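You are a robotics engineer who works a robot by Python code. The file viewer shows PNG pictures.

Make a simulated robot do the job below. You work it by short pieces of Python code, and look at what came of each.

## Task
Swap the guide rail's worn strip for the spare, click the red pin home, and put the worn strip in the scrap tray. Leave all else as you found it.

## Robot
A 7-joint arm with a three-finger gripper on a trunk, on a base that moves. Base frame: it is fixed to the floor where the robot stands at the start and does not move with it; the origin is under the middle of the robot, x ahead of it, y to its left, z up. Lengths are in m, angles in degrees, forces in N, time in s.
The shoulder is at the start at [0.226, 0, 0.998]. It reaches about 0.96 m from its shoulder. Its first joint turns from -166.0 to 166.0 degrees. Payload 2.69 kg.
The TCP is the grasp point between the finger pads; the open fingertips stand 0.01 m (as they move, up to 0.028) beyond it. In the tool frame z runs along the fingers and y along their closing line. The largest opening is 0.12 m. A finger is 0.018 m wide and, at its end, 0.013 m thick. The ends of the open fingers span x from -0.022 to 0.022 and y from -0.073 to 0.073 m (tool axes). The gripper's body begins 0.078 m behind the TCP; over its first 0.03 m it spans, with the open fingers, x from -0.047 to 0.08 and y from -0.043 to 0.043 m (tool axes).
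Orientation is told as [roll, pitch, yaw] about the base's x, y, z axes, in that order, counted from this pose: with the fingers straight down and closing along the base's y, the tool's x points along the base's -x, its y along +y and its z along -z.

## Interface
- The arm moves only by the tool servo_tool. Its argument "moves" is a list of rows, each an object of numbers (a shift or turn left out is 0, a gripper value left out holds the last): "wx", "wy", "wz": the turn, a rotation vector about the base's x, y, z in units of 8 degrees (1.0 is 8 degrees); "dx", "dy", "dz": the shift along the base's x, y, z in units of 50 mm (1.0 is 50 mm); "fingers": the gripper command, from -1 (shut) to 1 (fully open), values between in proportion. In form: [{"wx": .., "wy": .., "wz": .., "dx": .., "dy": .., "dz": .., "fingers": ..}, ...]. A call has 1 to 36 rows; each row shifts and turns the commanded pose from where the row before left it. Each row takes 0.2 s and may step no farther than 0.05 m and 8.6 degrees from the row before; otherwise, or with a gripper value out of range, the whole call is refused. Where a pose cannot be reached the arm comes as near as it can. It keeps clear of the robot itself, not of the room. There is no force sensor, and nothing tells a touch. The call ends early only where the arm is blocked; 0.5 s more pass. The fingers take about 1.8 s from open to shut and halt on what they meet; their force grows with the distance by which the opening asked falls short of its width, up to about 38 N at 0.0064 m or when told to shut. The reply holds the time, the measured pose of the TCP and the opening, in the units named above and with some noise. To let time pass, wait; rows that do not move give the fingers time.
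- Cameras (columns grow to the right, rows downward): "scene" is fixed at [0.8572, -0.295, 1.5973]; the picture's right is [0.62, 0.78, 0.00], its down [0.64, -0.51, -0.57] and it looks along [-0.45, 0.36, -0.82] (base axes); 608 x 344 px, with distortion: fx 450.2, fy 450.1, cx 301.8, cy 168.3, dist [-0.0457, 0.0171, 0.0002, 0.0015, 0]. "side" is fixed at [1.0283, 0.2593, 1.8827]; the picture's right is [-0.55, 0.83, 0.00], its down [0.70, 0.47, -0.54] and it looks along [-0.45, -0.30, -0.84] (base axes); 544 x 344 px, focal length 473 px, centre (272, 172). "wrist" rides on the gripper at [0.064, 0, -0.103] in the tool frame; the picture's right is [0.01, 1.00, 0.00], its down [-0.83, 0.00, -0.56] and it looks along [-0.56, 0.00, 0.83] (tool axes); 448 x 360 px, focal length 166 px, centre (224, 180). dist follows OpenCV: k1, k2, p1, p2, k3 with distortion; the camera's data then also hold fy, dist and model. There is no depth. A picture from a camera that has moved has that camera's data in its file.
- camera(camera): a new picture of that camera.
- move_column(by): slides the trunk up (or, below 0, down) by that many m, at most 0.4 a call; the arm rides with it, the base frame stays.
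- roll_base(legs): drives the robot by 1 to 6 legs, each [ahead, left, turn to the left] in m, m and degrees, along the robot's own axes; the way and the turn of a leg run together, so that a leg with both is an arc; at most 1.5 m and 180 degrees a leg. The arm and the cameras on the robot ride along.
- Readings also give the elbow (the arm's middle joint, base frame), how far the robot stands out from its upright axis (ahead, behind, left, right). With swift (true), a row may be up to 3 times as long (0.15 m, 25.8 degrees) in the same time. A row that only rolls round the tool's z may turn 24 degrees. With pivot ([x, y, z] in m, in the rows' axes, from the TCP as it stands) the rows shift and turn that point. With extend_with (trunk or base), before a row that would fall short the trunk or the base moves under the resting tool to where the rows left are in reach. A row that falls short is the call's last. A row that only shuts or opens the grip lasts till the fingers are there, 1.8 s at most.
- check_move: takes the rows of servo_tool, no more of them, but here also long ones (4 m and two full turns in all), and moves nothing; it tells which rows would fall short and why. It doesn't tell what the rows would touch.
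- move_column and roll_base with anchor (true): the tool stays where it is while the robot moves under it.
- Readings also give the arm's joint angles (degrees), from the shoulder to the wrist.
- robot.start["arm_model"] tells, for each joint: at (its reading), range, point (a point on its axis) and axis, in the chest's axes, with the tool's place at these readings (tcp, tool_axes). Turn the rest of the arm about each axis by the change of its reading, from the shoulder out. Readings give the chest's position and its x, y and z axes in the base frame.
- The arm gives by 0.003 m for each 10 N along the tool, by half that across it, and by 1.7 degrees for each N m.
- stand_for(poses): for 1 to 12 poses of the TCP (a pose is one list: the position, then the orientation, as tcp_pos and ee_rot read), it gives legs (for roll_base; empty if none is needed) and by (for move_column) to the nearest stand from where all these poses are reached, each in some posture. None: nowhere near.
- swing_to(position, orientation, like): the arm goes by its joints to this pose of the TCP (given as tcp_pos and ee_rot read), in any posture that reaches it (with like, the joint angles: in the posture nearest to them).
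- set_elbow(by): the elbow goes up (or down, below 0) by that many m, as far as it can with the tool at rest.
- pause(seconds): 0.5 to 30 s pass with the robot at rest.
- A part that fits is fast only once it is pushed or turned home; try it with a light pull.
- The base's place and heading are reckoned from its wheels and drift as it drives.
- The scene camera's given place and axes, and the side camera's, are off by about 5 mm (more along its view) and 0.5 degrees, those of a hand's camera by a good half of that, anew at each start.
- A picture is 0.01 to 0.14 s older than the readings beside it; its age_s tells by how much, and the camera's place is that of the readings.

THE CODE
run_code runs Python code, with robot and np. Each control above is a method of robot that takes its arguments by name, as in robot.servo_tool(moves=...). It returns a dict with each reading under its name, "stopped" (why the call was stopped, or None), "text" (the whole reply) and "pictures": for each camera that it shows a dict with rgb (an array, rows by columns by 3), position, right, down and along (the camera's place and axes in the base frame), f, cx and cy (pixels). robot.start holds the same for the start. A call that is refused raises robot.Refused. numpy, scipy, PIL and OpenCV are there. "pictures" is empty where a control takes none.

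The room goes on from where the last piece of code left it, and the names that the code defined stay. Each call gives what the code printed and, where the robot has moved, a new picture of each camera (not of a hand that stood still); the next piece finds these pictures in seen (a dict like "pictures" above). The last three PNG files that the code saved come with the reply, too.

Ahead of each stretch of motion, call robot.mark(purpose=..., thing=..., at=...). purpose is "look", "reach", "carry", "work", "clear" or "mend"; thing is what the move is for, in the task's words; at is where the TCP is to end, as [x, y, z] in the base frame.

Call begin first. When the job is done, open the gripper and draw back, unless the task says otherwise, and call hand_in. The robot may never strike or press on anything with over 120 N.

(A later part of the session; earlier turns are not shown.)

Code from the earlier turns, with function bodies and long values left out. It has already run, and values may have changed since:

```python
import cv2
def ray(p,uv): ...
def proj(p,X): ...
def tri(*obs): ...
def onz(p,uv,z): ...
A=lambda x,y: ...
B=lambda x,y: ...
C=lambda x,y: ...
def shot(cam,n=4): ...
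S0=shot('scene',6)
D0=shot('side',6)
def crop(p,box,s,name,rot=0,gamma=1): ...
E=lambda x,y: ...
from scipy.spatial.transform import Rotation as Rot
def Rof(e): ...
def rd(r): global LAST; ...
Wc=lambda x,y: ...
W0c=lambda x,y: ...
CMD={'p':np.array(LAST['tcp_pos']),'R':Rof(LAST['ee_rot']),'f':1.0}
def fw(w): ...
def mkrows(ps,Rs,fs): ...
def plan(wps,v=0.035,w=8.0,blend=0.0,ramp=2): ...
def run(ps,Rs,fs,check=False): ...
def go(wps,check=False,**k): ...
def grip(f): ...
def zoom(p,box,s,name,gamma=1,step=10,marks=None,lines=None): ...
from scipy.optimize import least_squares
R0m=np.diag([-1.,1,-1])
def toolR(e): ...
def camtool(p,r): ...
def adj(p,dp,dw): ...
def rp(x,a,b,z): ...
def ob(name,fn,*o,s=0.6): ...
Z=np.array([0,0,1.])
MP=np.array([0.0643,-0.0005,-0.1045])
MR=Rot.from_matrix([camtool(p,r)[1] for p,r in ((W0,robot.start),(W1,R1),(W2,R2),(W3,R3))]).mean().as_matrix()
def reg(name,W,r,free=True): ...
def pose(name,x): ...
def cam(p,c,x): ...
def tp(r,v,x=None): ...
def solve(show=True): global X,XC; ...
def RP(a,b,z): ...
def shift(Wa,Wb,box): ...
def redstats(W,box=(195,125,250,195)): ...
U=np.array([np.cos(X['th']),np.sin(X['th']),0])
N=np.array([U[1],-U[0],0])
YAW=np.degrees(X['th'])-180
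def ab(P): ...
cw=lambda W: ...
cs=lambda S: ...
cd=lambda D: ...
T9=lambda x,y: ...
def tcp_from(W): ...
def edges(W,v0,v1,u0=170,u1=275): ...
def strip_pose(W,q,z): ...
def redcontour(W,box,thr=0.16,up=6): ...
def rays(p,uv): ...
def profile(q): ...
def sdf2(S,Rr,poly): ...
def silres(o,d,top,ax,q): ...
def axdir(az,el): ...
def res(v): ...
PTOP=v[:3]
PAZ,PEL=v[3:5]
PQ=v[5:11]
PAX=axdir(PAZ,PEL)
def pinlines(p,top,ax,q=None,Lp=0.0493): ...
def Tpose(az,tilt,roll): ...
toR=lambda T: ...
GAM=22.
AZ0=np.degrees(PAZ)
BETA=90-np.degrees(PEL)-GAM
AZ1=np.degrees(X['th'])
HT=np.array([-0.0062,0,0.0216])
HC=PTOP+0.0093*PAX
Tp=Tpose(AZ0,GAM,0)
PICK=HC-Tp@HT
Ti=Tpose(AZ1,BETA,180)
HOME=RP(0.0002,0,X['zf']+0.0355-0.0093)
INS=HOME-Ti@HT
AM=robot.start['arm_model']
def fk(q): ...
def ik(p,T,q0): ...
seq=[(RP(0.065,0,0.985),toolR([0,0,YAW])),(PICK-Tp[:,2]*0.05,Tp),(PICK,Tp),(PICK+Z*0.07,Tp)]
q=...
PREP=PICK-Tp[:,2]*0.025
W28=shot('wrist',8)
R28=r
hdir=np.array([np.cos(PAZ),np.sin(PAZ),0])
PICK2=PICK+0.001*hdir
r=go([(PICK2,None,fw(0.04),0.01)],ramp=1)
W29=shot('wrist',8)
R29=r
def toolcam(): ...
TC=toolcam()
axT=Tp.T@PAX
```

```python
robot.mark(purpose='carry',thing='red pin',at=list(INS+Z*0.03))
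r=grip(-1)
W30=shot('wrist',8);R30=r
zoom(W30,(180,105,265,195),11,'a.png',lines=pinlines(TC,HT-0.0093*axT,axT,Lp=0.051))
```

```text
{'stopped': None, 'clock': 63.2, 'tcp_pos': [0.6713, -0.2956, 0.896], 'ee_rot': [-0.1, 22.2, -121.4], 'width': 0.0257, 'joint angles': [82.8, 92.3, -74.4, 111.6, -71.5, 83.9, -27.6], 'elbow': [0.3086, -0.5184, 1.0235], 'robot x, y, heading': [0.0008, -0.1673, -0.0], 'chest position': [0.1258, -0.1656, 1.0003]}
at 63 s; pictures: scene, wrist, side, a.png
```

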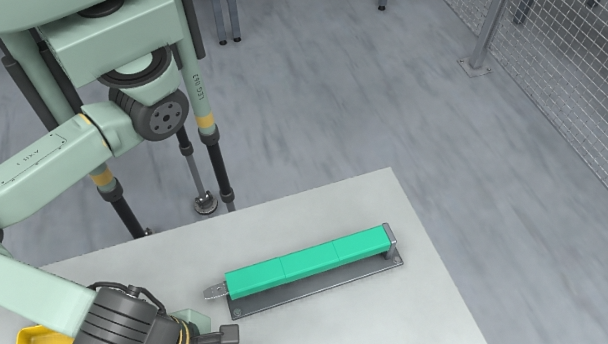

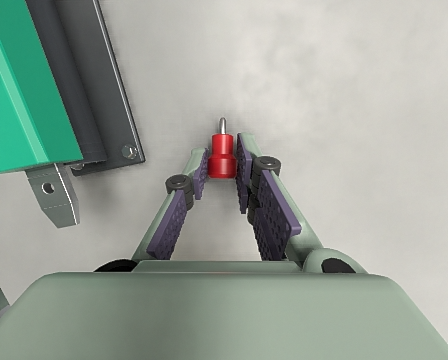

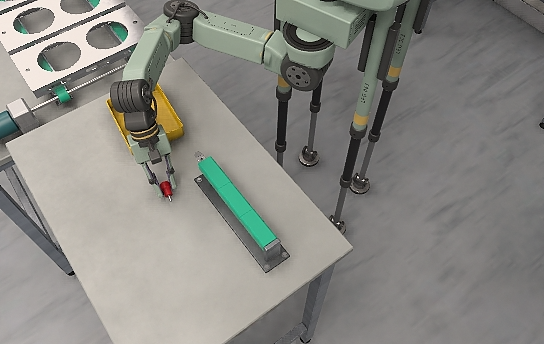

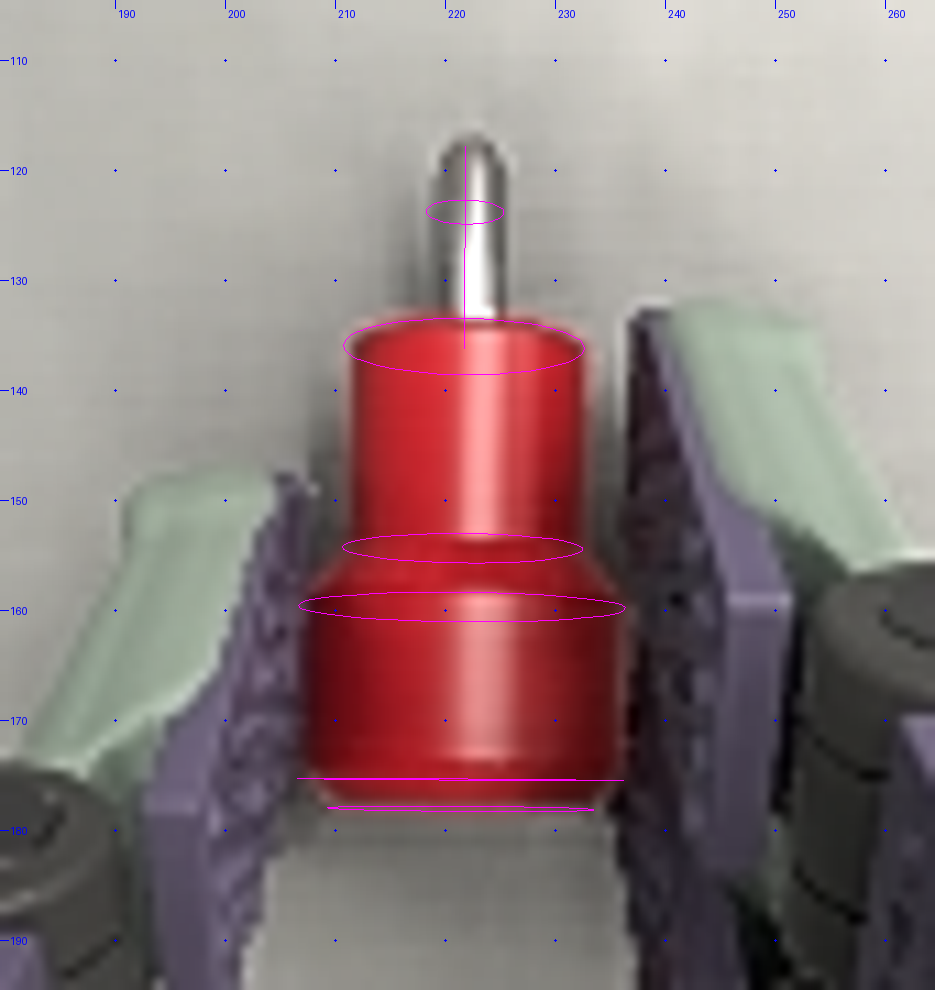

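```python
from scipy.interpolate import CubicSpline,PchipInterpolator
H0=CMD['p']+Tp@HT;h0=ab(H0);hE=ab(HOME+Z*0.0275)
n=30
ts=np.array([0,0.08,0.25,0.5,0.75,0.9,1.0])
hp=np.array([h0,h0+[0,0,0.012],[h0[0],0.098,0.935],[-0.014,0.062,0.978],[-0.006,0.012,0.988],[-0.001,0.001,0.980],hE])
sp=PchipInterpolator(ts,hp)
w=np.r_[0,0.15,0.4,0.7,np.ones(20),0.75,0.5,0.25,0.1,0,0];cum=np.cumsum(w)/w.sum()
ps=[];Rs=[];Ts=[]
for i in range(n):
    s=cum[i];T=Tpose(AZ0+(AZ1-AZ0)*s,GAM+(BETA-GAM)*s,180*s);ps.append(RP(*sp((i+1)/n))-T@HT);Rs.append(toR(T));Ts.append(T)
rows=mkrows(ps,Rs,[-1]*n)
print('max turn',max(8*np.linalg.norm([r_['wx'],r_['wy'],r_['wz']]) for r_ in rows),'max step',max(50*np.linalg.norm([r_['dx'],r_['dy'],r_['dz']]) for r_ in rows))
pts=[HT+0.042*axT]+[[x,y,0.028] for x in (-.022,.022) for y in (-.026,.026)]+[[x,y,-0.02] for x in (-.025,.025) for y in (-.045,.045)]+[[x,y,-0.078] for x in (-.06,.095) for y in (-.043,.043)]+[[x,y,-0.13] for x in (-.06,.10) for y in (-.03,.03)]
def ground(a,b):
    if a>0.005 and abs(b)<0.025: return 0.932
    if a>-0.03 and abs(b)<0.015: return 0.918
    if -0.34<a<-0.125 and -0.05<b<0.13: return 0.898
    return 0.859
print([int(1000*min(ab(p+T@np.array(q))[2]-ground(*ab(p+T@np.array(q))[:2]) for q in pts)) for p,T in zip(ps,Ts)])
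run(ps,Rs,[-1]*n,check=True)
```

```text
max turn 7.74427282028201 max step 11.000666581620514
[6, 11, 17, 25, 35, 44, 53, 59, 65, 72, 78, 84, 89, 94, 95, 94, 94, 50, 55, 59, 35, 36, 37, 27, 24, 22, 20, 17, 14, 11]
30 every row is in reach
at 63 s; pictures: scene, wrist, side
```

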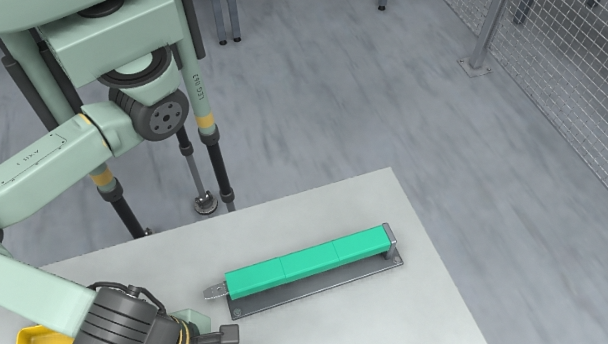

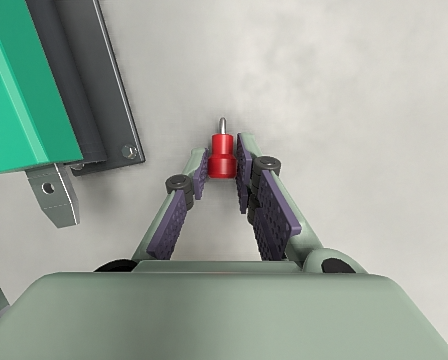

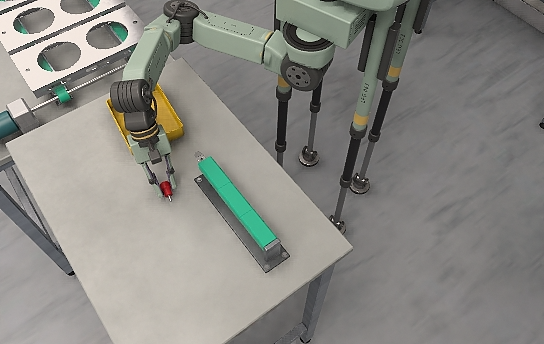

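```python
robot.mark(purpose='carry',thing='red pin',at=list(ps[-1]))
r=run(ps,Rs,[-1]*n)
W31=shot('wrist',8);R31=r;reg('v31',W31,R31);S31=shot('scene',8);D31=shot('side',8)
t,T=pose('v31',X);top=t+T@(HT-0.0093*axT);ax=T@axT
print('tip',ab(top+0.051*ax),ax)
th=np.linspace(0,2*np.pi,30);hole=[rp(X,X['ah']+0.0035*np.cos(a),0.0035*np.sin(a),X['zf']) for a in th]
zoom(W31,(175,70,270,190),9,'a.png',lines=pinlines(cw(W31),top,ax,Lp=0.051)+[proj(cw(W31),hole)])
zoom(S31,(180,255,250,315),15,'b.png',lines=pinlines(cs(S31),top,ax,Lp=0.051)+[proj(cs(S31),hole)])
zoom(D31,(175,125,225,175),18,'c.png',lines=pinlines(cd(D31),top,ax,Lp=0.051)+[proj(cd(D31),hole)])
```

```text
{'stopped': None, 'clock': 69.6, 'tcp_pos': [0.5719, -0.2663, 0.9787], 'ee_rot': [0.2, -57.9, 70.5], 'width': 0.0257, 'joint angles': [109.5, 108.0, -83.3, 121.2, -16.1, 61.5, 104.9], 'elbow': [0.148, -0.498, 1.1141], 'robot x, y, heading': [0.0008, -0.1673, -0.0], 'chest position': [0.1257, -0.1656, 1.0003]}
rows 30 err mm [0.7789 0.87   0.7756]
tip [ 0.0011 -0.0001  0.9308] [-0.0027 -0.0019 -1.    ]
at 70 s; pictures: scene, wrist, side, a.png, b.png, c.png
```

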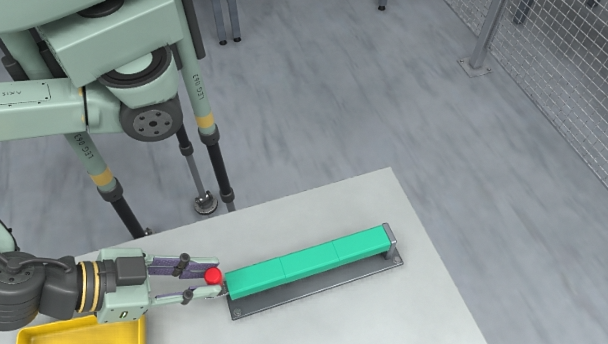

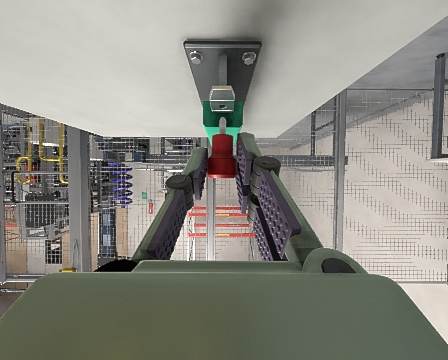

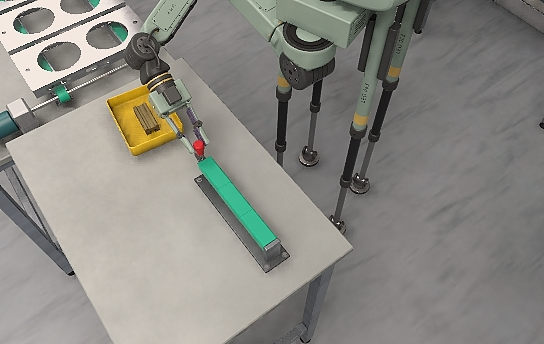

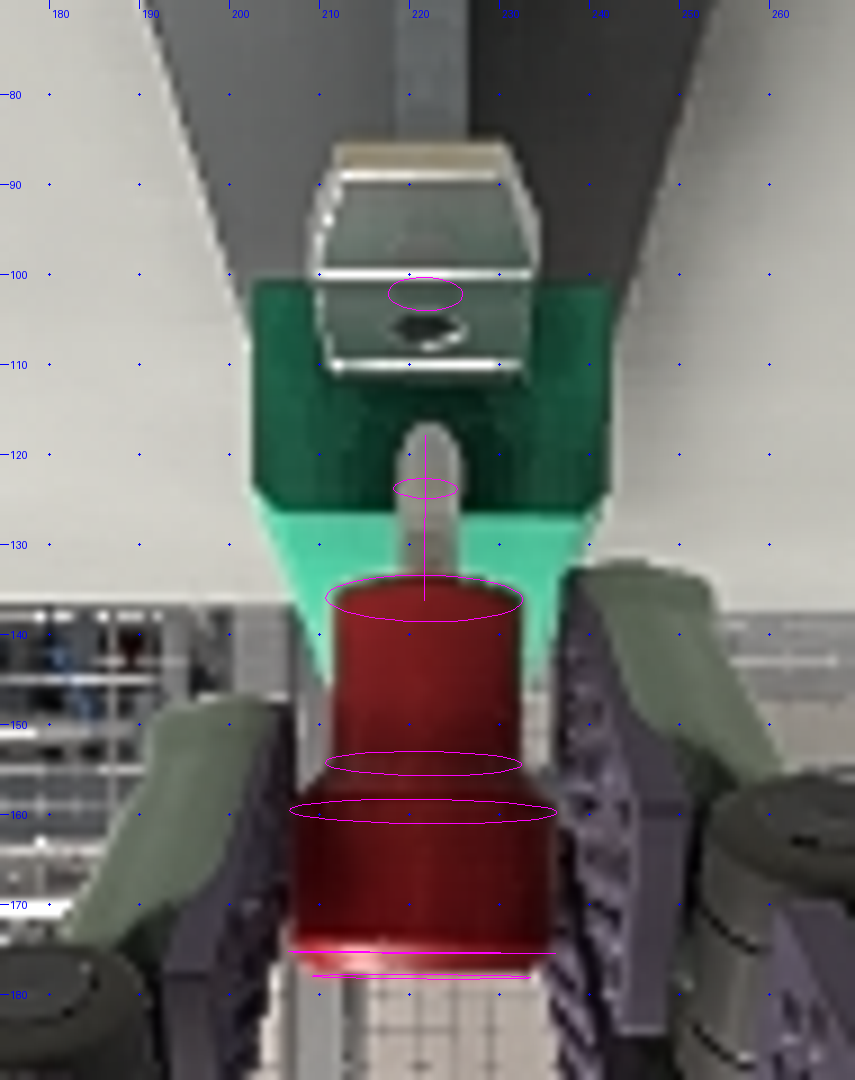

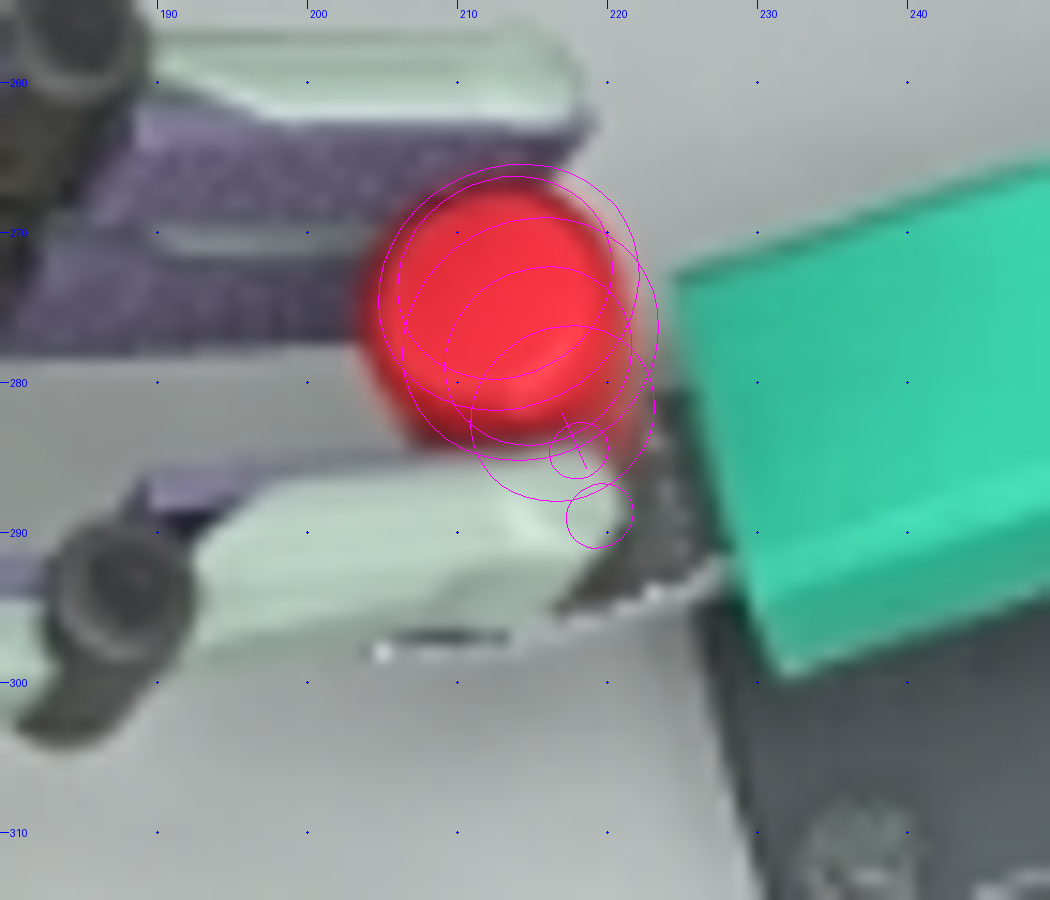

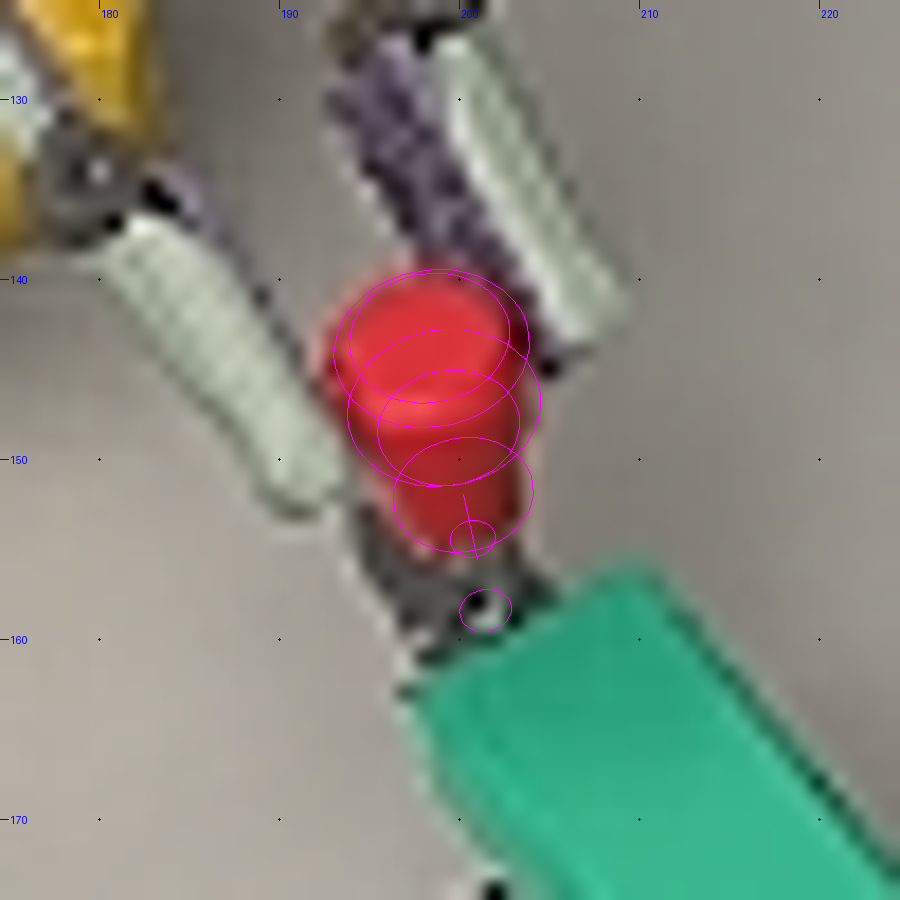

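```python
def fitpin(items,top0,ax0,free_tilt=False,fixz=None):
    RY=[rays(p,c) for p,c in items]
    def res(v):
        ax=ax0+v[3]*U+v[4]*N;ax=ax/np.linalg.norm(ax);out=[]
        for (o,d),(p,c) in zip(RY,items):
            sc=np.linalg.norm(o-top0)/p['f']
            out.append(silres(o,d,v[:3],ax,PQ)/sc/0.3)
        out.append(v[3:]/(0.05 if free_tilt else 0.002))
        if fixz is not None: out.append([(v[2]-fixz)/0.0001])
        return np.concatenate(out)
    o=least_squares(res,np.r_[top0,0,0],x_scale=[.001,.001,.001,.02,.02],loss='cauchy',max_nfev=40)
    return o.x,o.fun
def seg(W,box,thr=0.2):
    a=W['rgb'][box[1]:box[3],box[0]:box[2]].astype(np.float32);up=6
    g=(a[...,0]-0.5*(a[...,1]+a[...,2]));G=cv2.resize(g,None,fx=up,fy=up,interpolation=cv2.INTER_CUBIC)
    return G
dn=-Z
cS0=redcontour(S0,(200,268,232,300),0.25);cD0=redcontour(D0,(190,142,210,165),0.25)
cS=redcontour(S31,(198,260,228,292),0.25);cD=redcontour(D31,(188,134,210,160),0.25)
for nm,S_,D_,a_,b_,z0 in (('orig',S0,D0,cS0,cD0,0.9535),('now',S31,D31,cS,cD,0.979)):
    v,f=fitpin([(cs(S_),a_),(cd(D_),b_)],RP(0,0,z0),dn);print(nm,ab(v[:3])*1000,np.median(np.abs(f)))
    v2,f=fitpin([(cs(S_),a_)],RP(0,0,z0),dn,fixz=z0);print('  scene only',ab(v2[:3])*1000)
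    v2,f=fitpin([(cd(D_),b_)],RP(0,0,z0),dn,fixz=z0);print('  side only',ab(v2[:3])*1000)
    zoom(S_,(195,260,235,300),18,nm+'.png',marks=a_,lines=pinlines(cs(S_),v[:3],dn))
mk=[rp(X,X['a0'],s*X['wp'],X['zt']+0.002) for s in (-1,1)]+[rp(X,X['ab0'],s*X['wb'],X['zt']+0.007) for s in (-1,1)]+[rp(X,X['an'],s*X['wn'],X['zn']) for s in (-1,1)]+[rp(X,X['at'],s*X['wf'],X['zf']) for s in (-1,1)]+[rp(X,X['s0']+0.001,s*X['ws'],z) for s in (-1,1) for z in (X['zb'],X['zs']-X['ch'])]
zoom(W31,(175,30,270,140),10,'a.png',marks=proj(cw(W31),mk),step=5)
```

```text
orig [ -0.1616   0.1434 952.8925] 0.292995278884218
  scene only [ -0.1058   0.4389 953.4985]
  side only [  0.1277   0.2225 953.5001]
now [ -1.2496  -0.3805 980.1349] 0.6193571436524006
  scene only [ -1.3782  -1.0178 978.9993]
  side only [ -1.4161  -0.0855 979.0012]
at 70 s; pictures: orig.png, now.png, a.png
```

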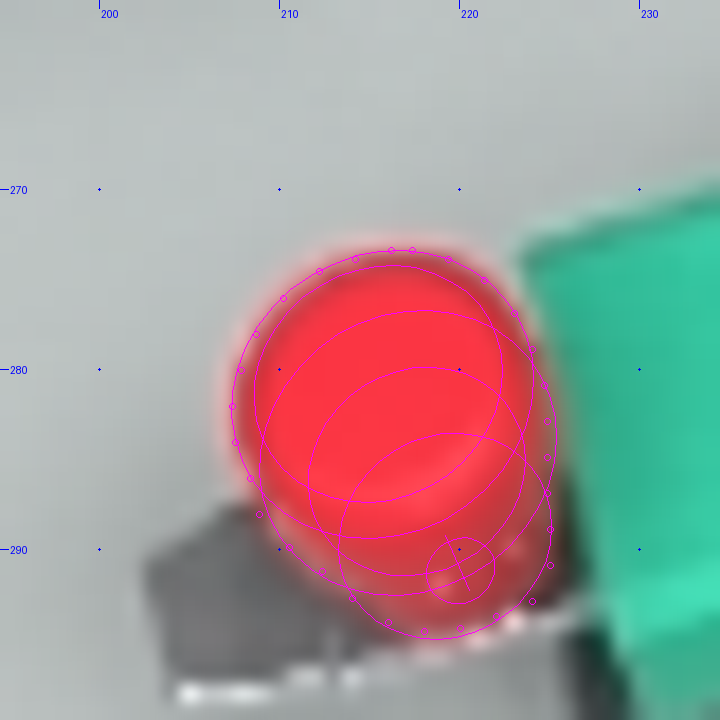

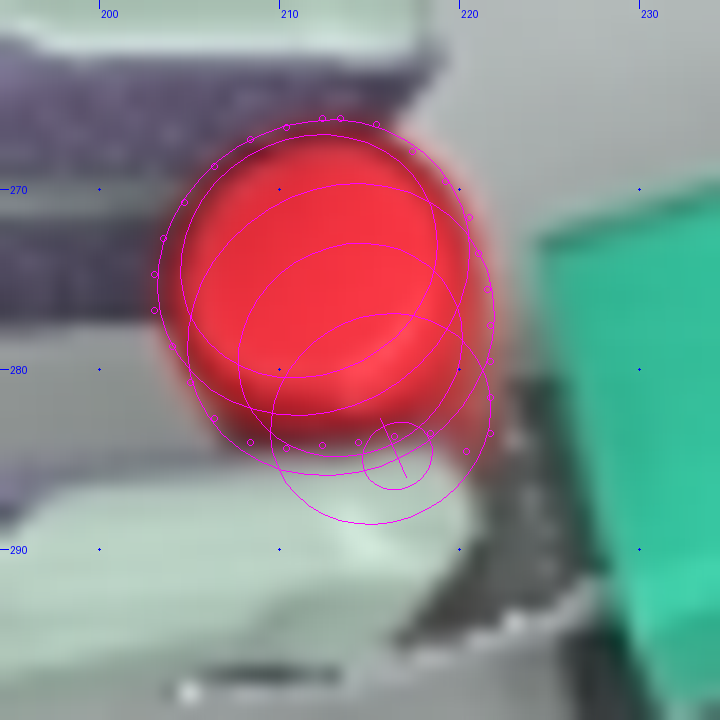

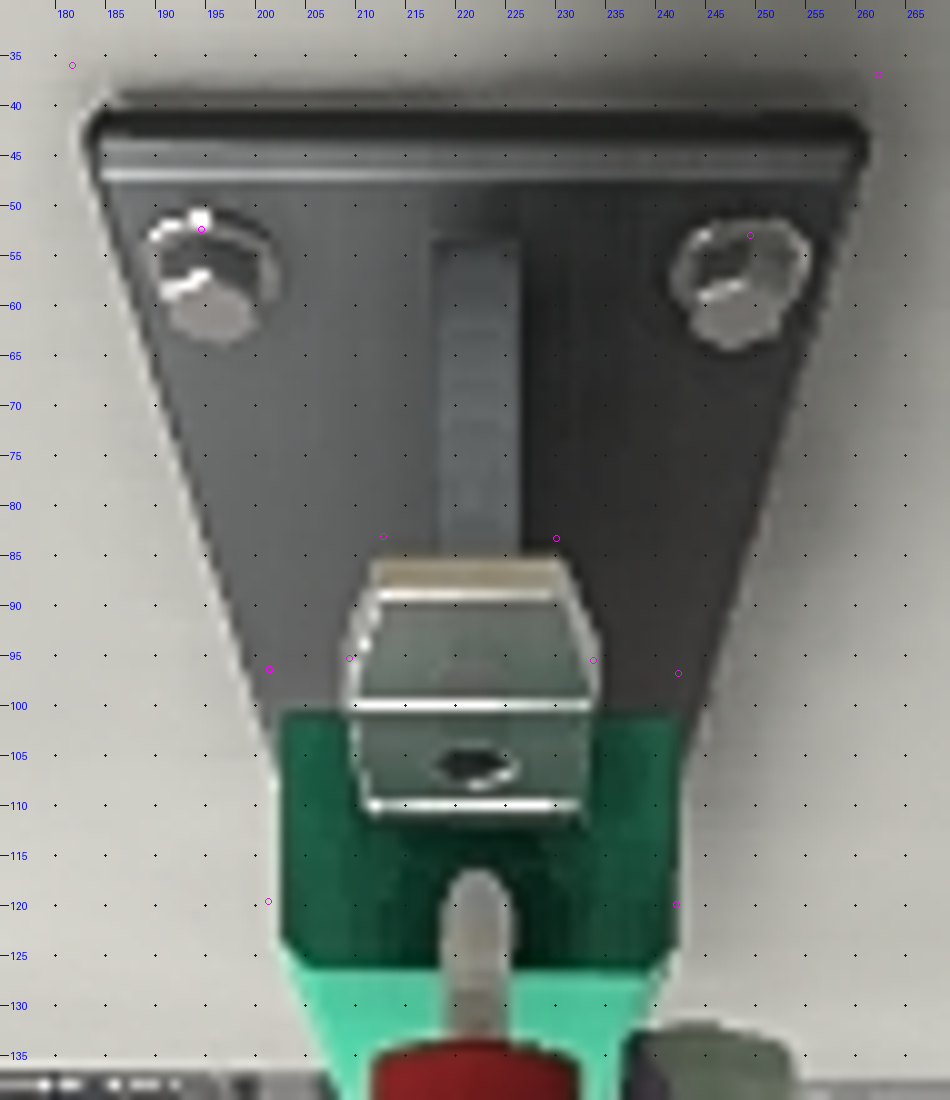

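```python
P31=CMD['p'].copy();SEAT=P31+0.001*U-0.026*Z
robot.mark(purpose='work',thing='red pin',at=list(SEAT))
r=go([(SEAT+Z*0.020,None,None,0.005),(SEAT+Z*0.011,None,None,0.004)],ramp=1)
W32=shot('wrist',8);R32=r;reg('v32',W32,R32);S32=shot('scene',8);D32=shot('side',8)
zoom(W32,(185,90,260,190),10,'a.png',step=5,lines=pinlines(TC,HT-0.0093*axT,axT,Lp=0.051),gamma=0.8)
zoom(S32,(180,255,250,315),15,'b.png')
```

```text
{'stopped': None, 'clock': 70.9, 'tcp_pos': [0.5722, -0.2665, 0.965], 'ee_rot': [0.1, -57.8, 70.7], 'width': 0.0257, 'joint angles': [109.2, 107.0, -85.2, 121.8, -17.3, 60.3, 103.9], 'elbow': [0.1502, -0.5002, 1.1069], 'robot x, y, heading': [0.0008, -0.1673, -0.0], 'chest position': [0.1256, -0.1656, 1.0004]}
rows 5 err mm [ 0.7461 -0.273   2.0756]
at 71 s; pictures: scene, wrist, side, a.png, b.png
```

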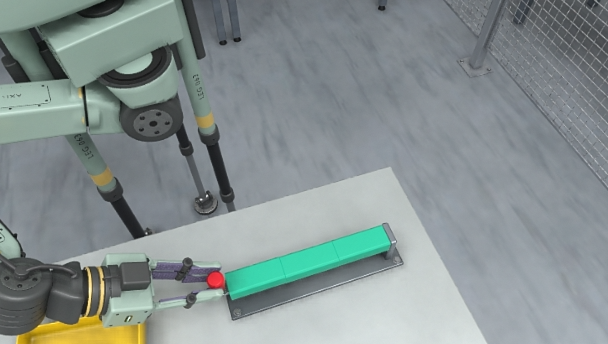

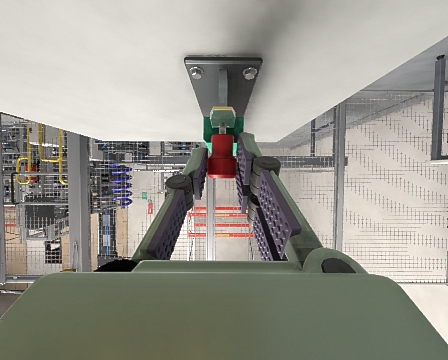

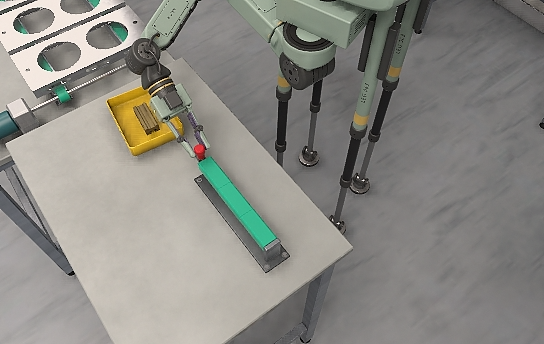

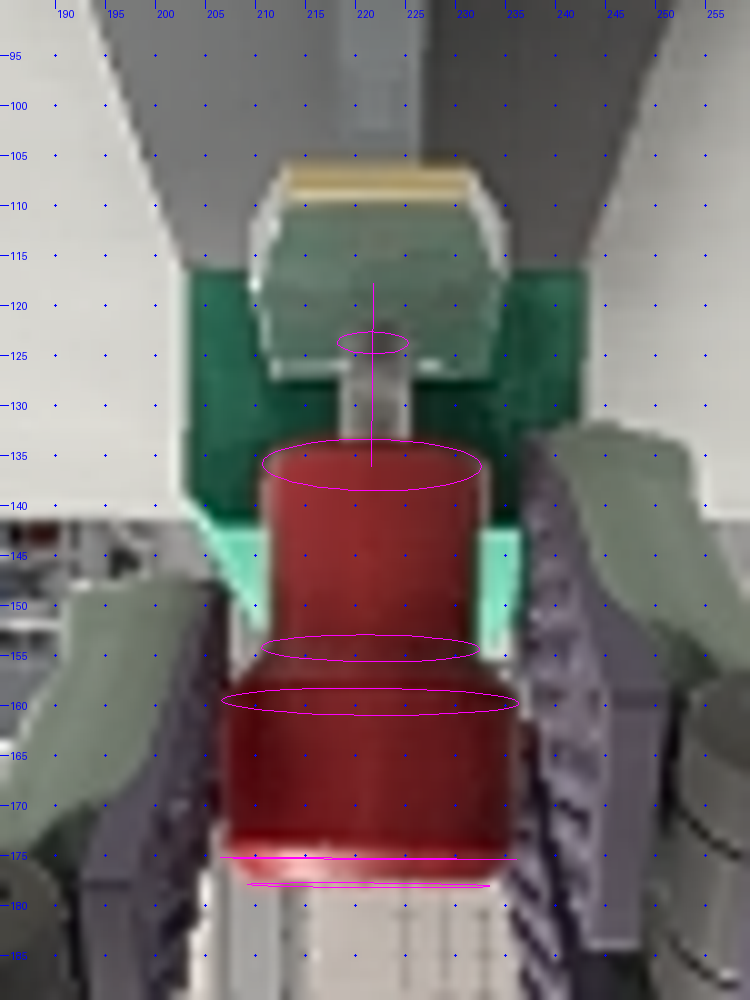

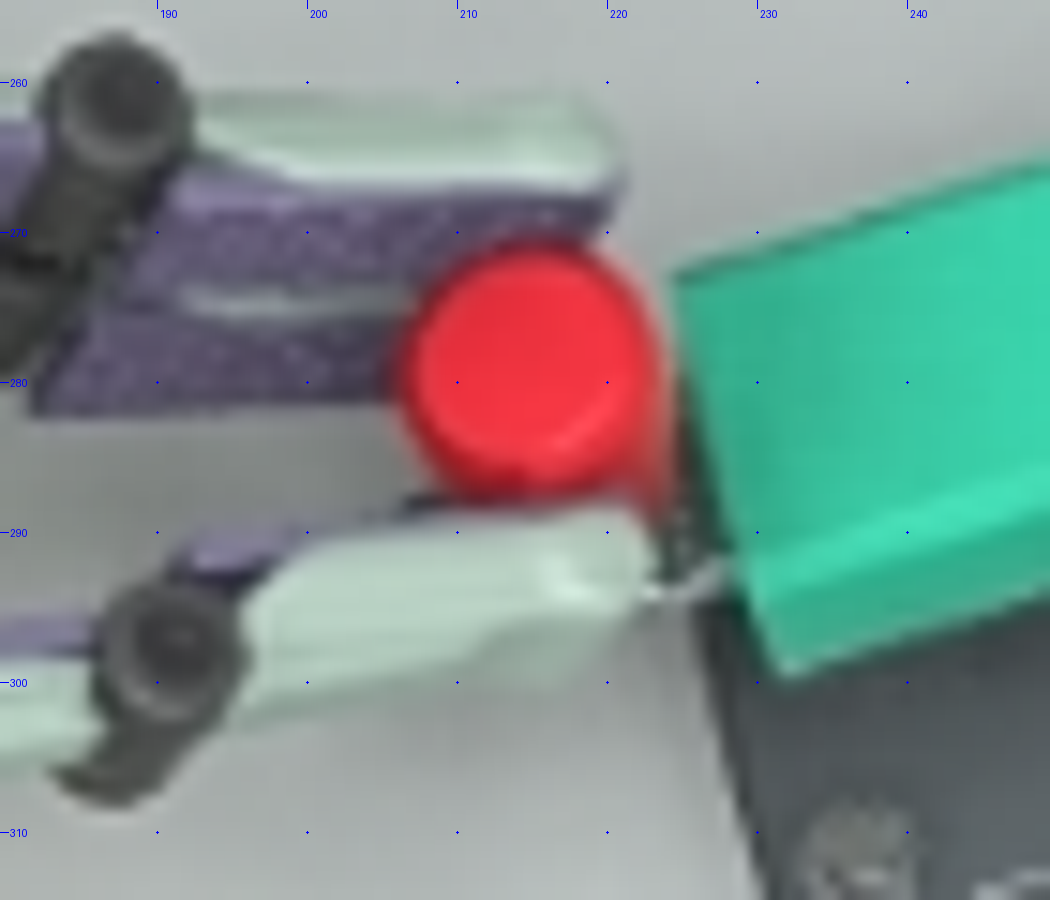

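```python
r=go([(SEAT-Z*0.002,None,None,0.0035)],ramp=1)
W33=shot('wrist',8);R33=r;reg('v33',W33,R33);S33=shot('scene',8);D33=shot('side',8)
zoom(W33,(185,100,260,190),11,'a.png',step=5,lines=pinlines(TC,HT-0.0093*axT,axT,Lp=0.051),gamma=0.8)
zoom(S33,(180,255,250,315),15,'b.png',marks=cS0)
zoom(W33,(185,100,260,190),11,'c.png',step=5,gamma=0.8)
```

```text
{'stopped': None, 'clock': 72.2, 'tcp_pos': [0.571, -0.2656, 0.9534], 'ee_rot': [0.1, -58.2, 70.5], 'width': 0.0257, 'joint angles': [109.0, 106.3, -86.5, 122.1, -18.1, 59.6, 103.3], 'elbow': [0.1467, -0.505, 1.1057], 'robot x, y, heading': [0.0008, -0.1673, -0.0], 'chest position': [0.1254, -0.1656, 1.0004]}
rows 5 err mm [-0.4539  0.627   3.4756]
at 72 s; pictures: scene, wrist, side, a.png, b.png, c.png
```

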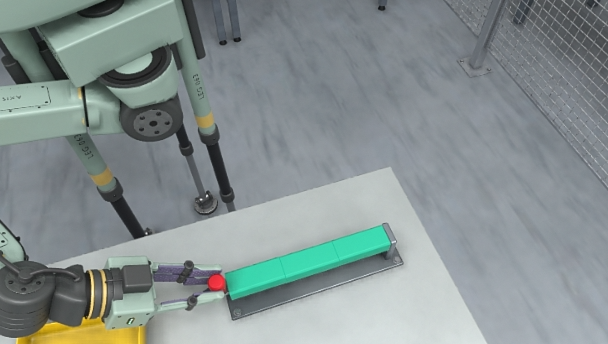

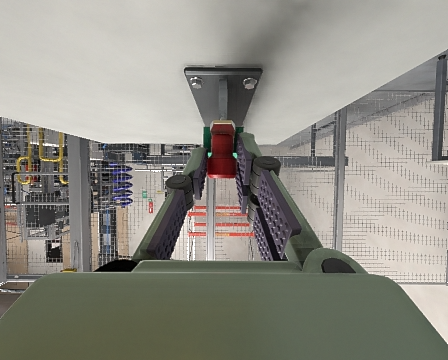

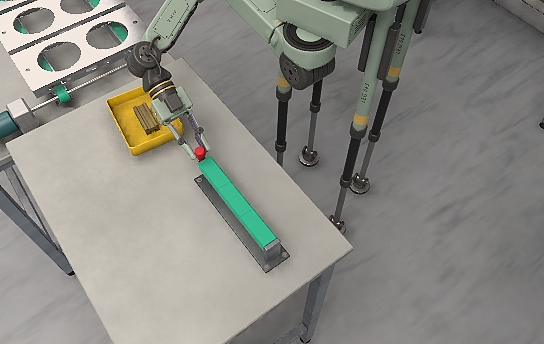

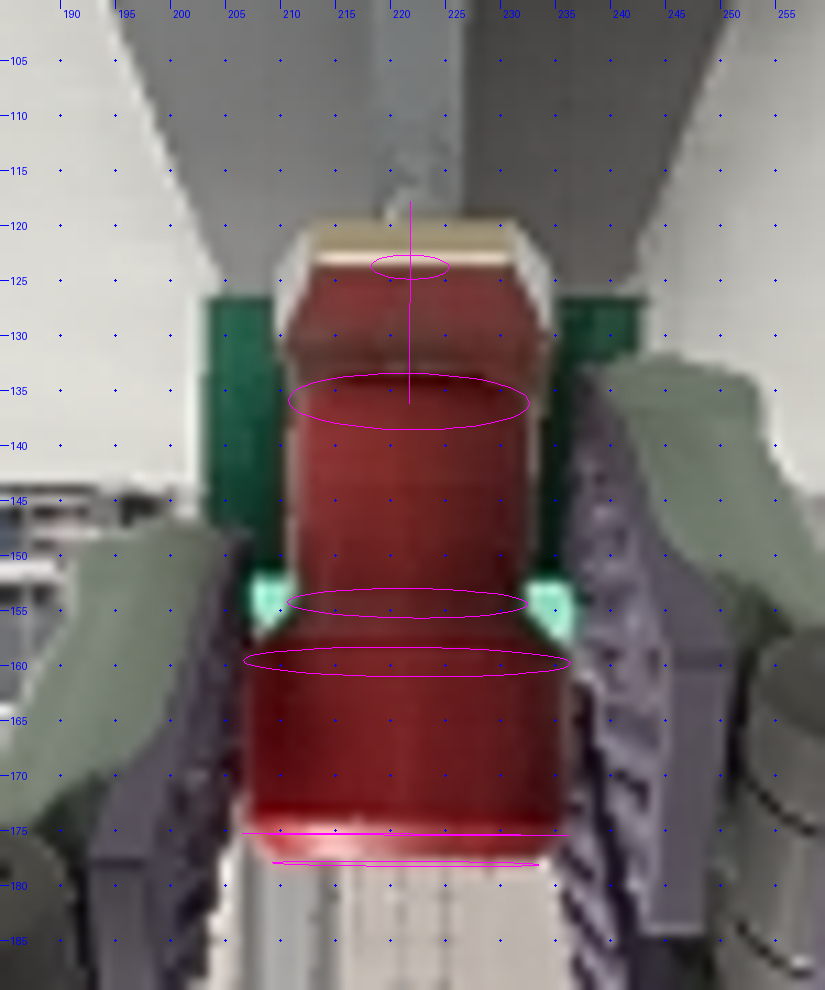

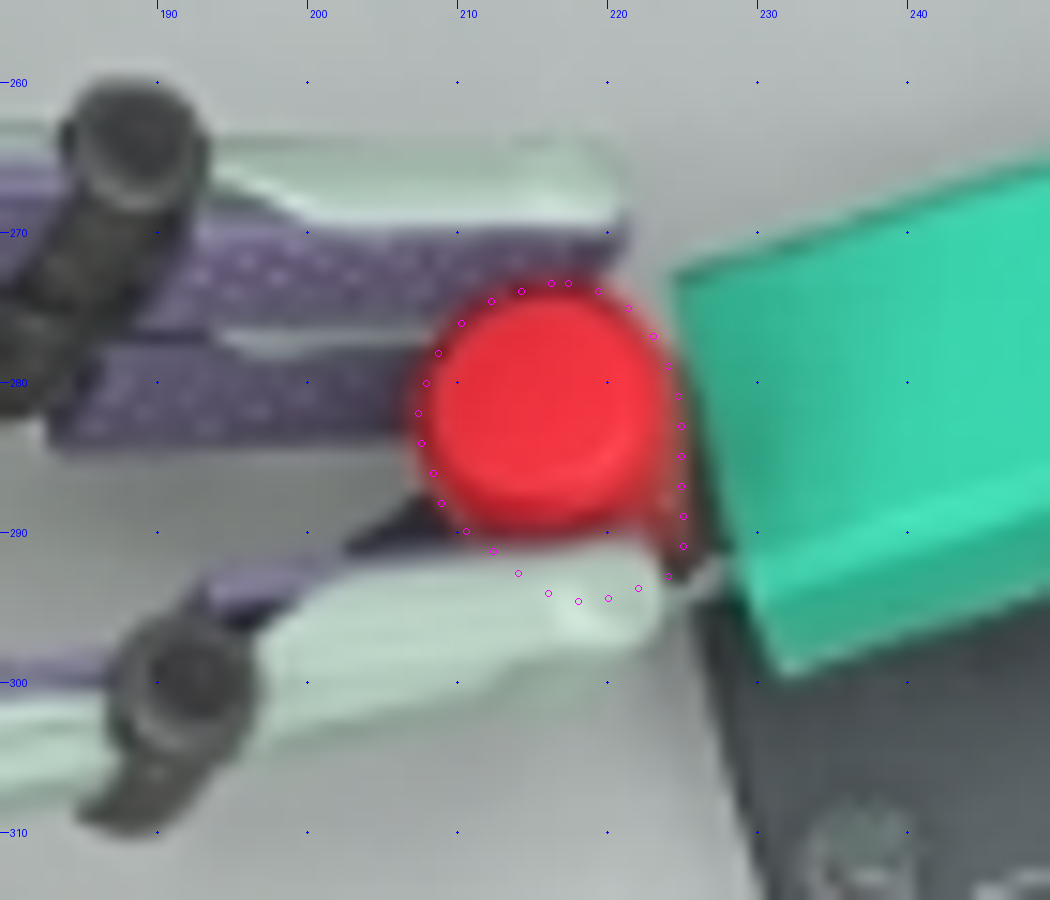

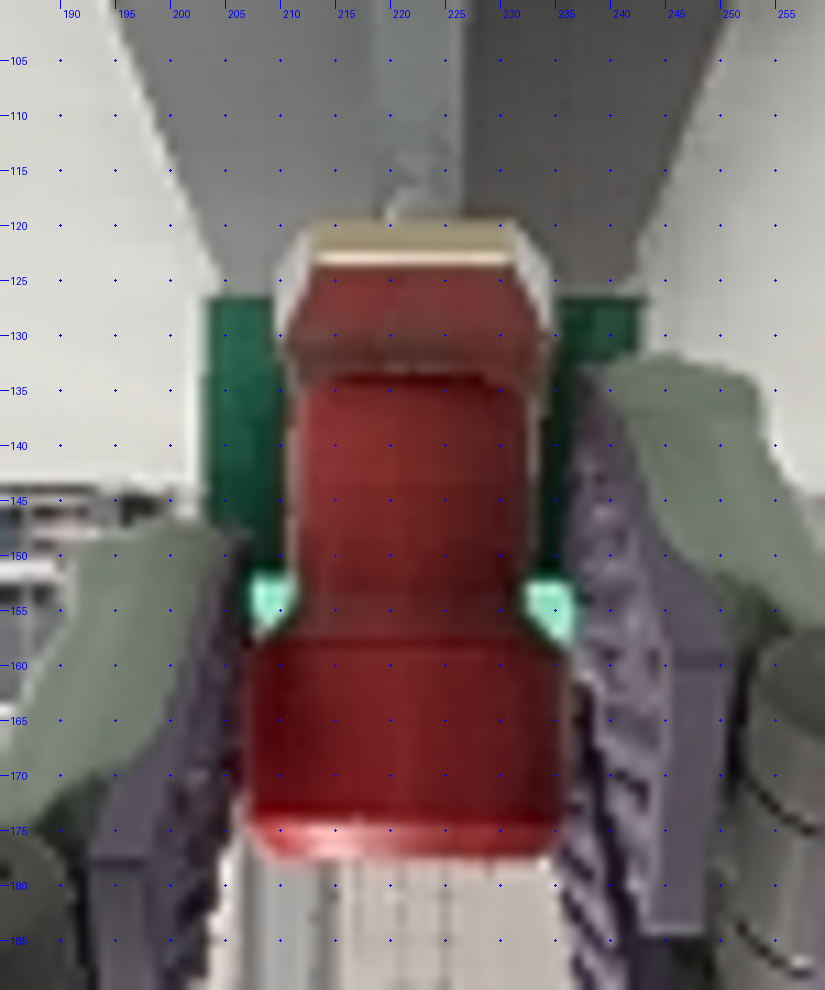

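```python
r=go([(SEAT-Z*0.0045,None,None,0.002)],ramp=0)
W34=shot('wrist',8);R34=r;reg('v34',W34,R34);S34=shot('scene',8);D34=shot('side',8)
def prof(W):
    a=W['rgb']
    def edge(col,v0,v1,ch):
        y=ch(a[v0:v1,col[0]:col[1]].mean(1));g=np.abs(np.diff(y));i=int(np.argmax(g));lo=max(i-1,0);hi=min(i+2,len(g))
        return round(v0+0.5+float((g[lo:hi]*np.arange(lo,hi)).sum()/g[lo:hi].sum()),2)
    return dict(nose=edge((215,229),114,123,lambda c:c[:,0]-c[:,2]),stripbot=edge((204,208),118,136,lambda c:c[:,1]-c[:,0]),striptop=edge((233,235),145,156,lambda c:c[:,1]),plate=edge((200,245),58,76,lambda c:c.mean(1)),pintop=edge((218,228),172,184,lambda c:c[:,1]))
print(prof(W33));print(prof(W34))
zoom(W34,(185,100,260,190),11,'c.png',step=5,gamma=0.8)
zoom(S34,(180,255,250,315),15,'b.png',marks=cS0)
```

```text
{'stopped': None, 'clock': 72.6, 'tcp_pos': [0.5712, -0.265, 0.9516], 'ee_rot': [-0.1, -58.4, 70.6], 'width': 0.0257, 'joint angles': [109.0, 106.1, -86.7, 122.2, -18.2, 59.5, 103.0], 'elbow': [0.1483, -0.5006, 1.1032], 'robot x, y, heading': [0.0008, -0.1673, -0.0], 'chest position': [0.1252, -0.1655, 1.0006]}
rows 2 err mm [-0.2539  1.227   4.1756]
{'nose': 119.55, 'stripbot': 126.57, 'striptop': 152.38, 'plate': 67.27, 'pintop': 177.68}
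{'nose': 121.23, 'stripbot': 128.5, 'striptop': 154.05, 'plate': 69.31, 'pintop': 177.69}
at 73 s; pictures: scene, wrist, side, c.png, b.png
```

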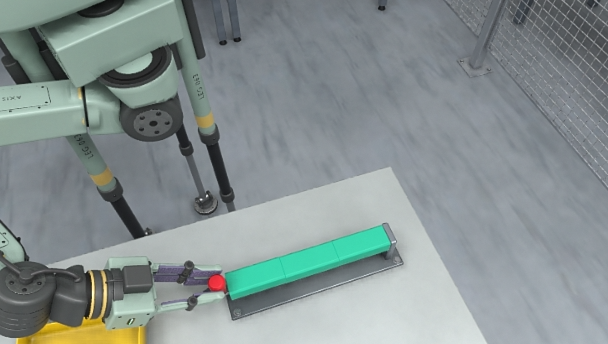

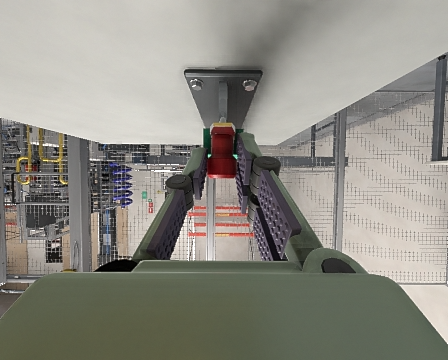

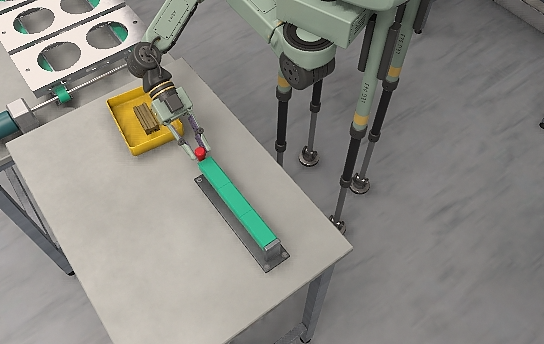

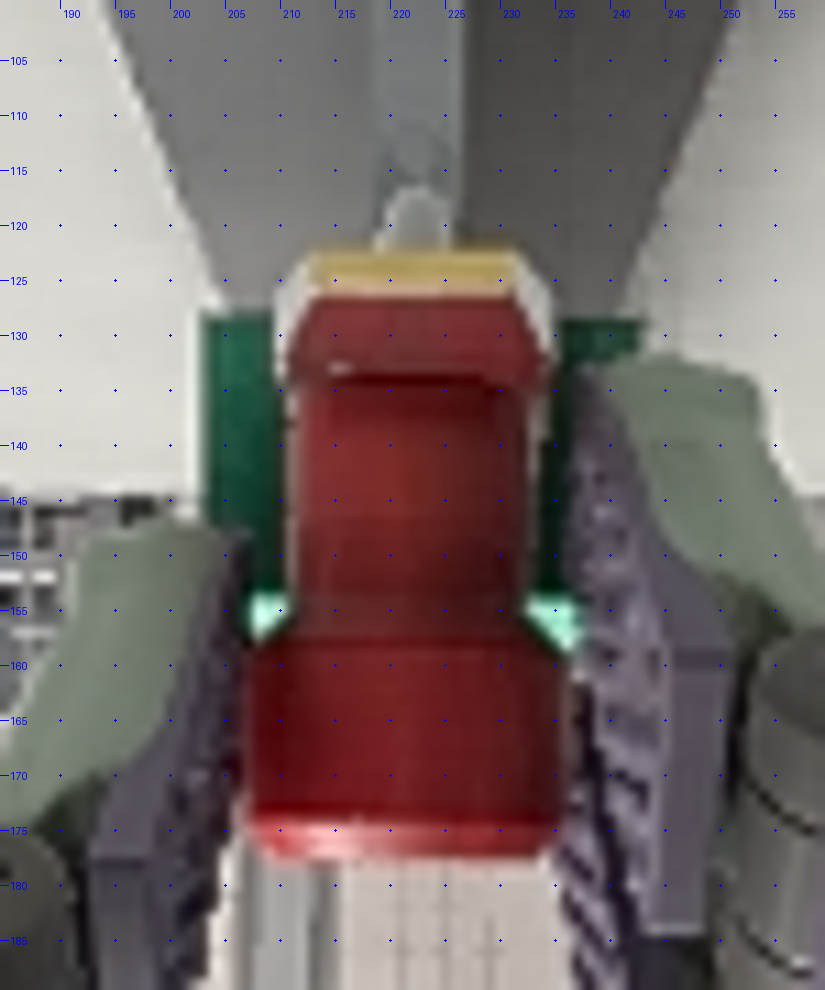

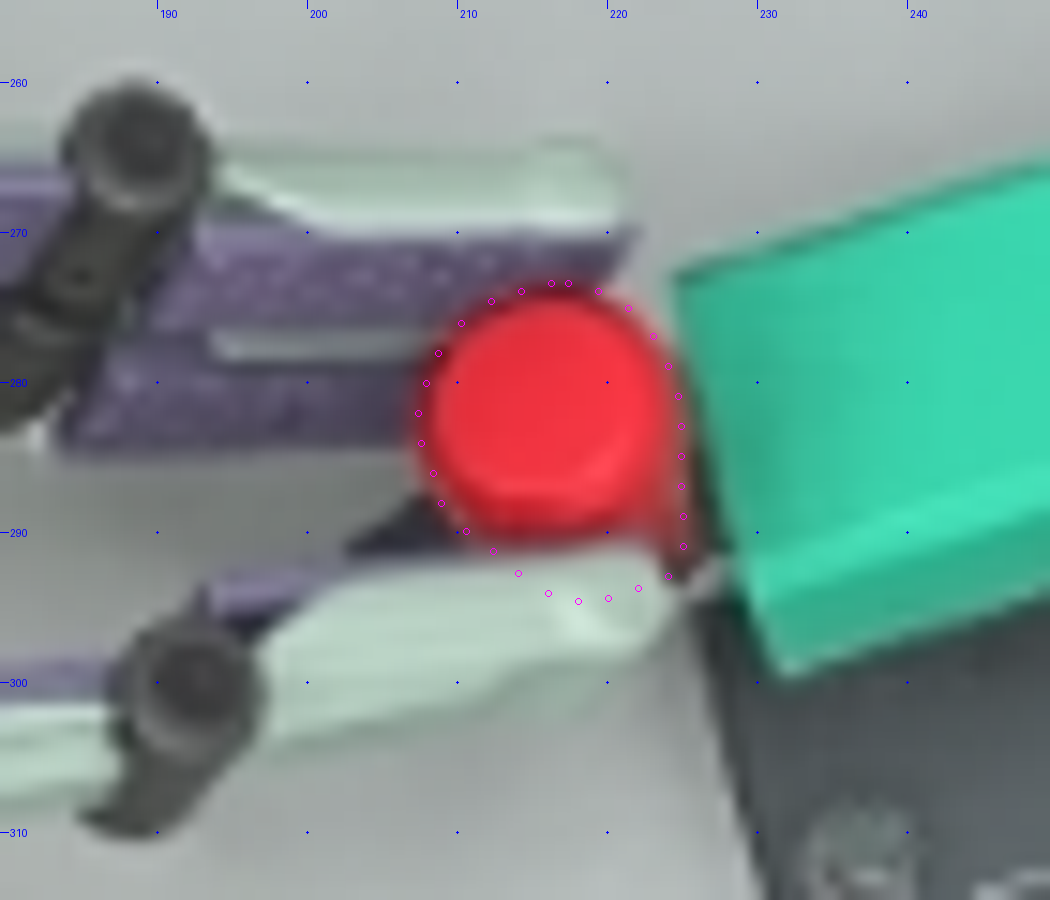

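```python
robot.mark(purpose='work',thing='red pin',at=list(SEAT+Z*0.0015))
r=go([(SEAT+Z*0.0015,None,None,0.0025)],ramp=0)
W35=shot('wrist',8);R35=r;S35=shot('scene',8)
print(prof(W33));print(prof(W34));print(prof(W35))
zoom(W35,(185,100,260,190),11,'c.png',step=5,gamma=0.8)
```

```text
{'stopped': None, 'clock': 73.4, 'tcp_pos': [0.5713, -0.2647, 0.9518], 'ee_rot': [0.1, -57.9, 70.5], 'width': 0.0257, 'joint angles': [109.0, 106.5, -86.5, 122.2, -18.2, 59.6, 103.3], 'elbow': [0.148, -0.5012, 1.1054], 'robot x, y, heading': [0.0008, -0.1673, -0.0], 'chest position': [0.1259, -0.1655, 1.0001]}
rows 3 err mm [-0.1539  1.527  -1.6244]
{'nose': 119.55, 'stripbot': 126.57, 'striptop': 152.38, 'plate': 67.27, 'pintop': 177.68}
{'nose': 121.23, 'stripbot': 128.5, 'striptop': 154.05, 'plate': 69.31, 'pintop': 177.69}
{'nose': 121.2, 'stripbot': 128.58, 'striptop': 154.13, 'plate': 69.44, 'pintop': 178.08}
at 73 s; pictures: scene, wrist, side, c.png
```

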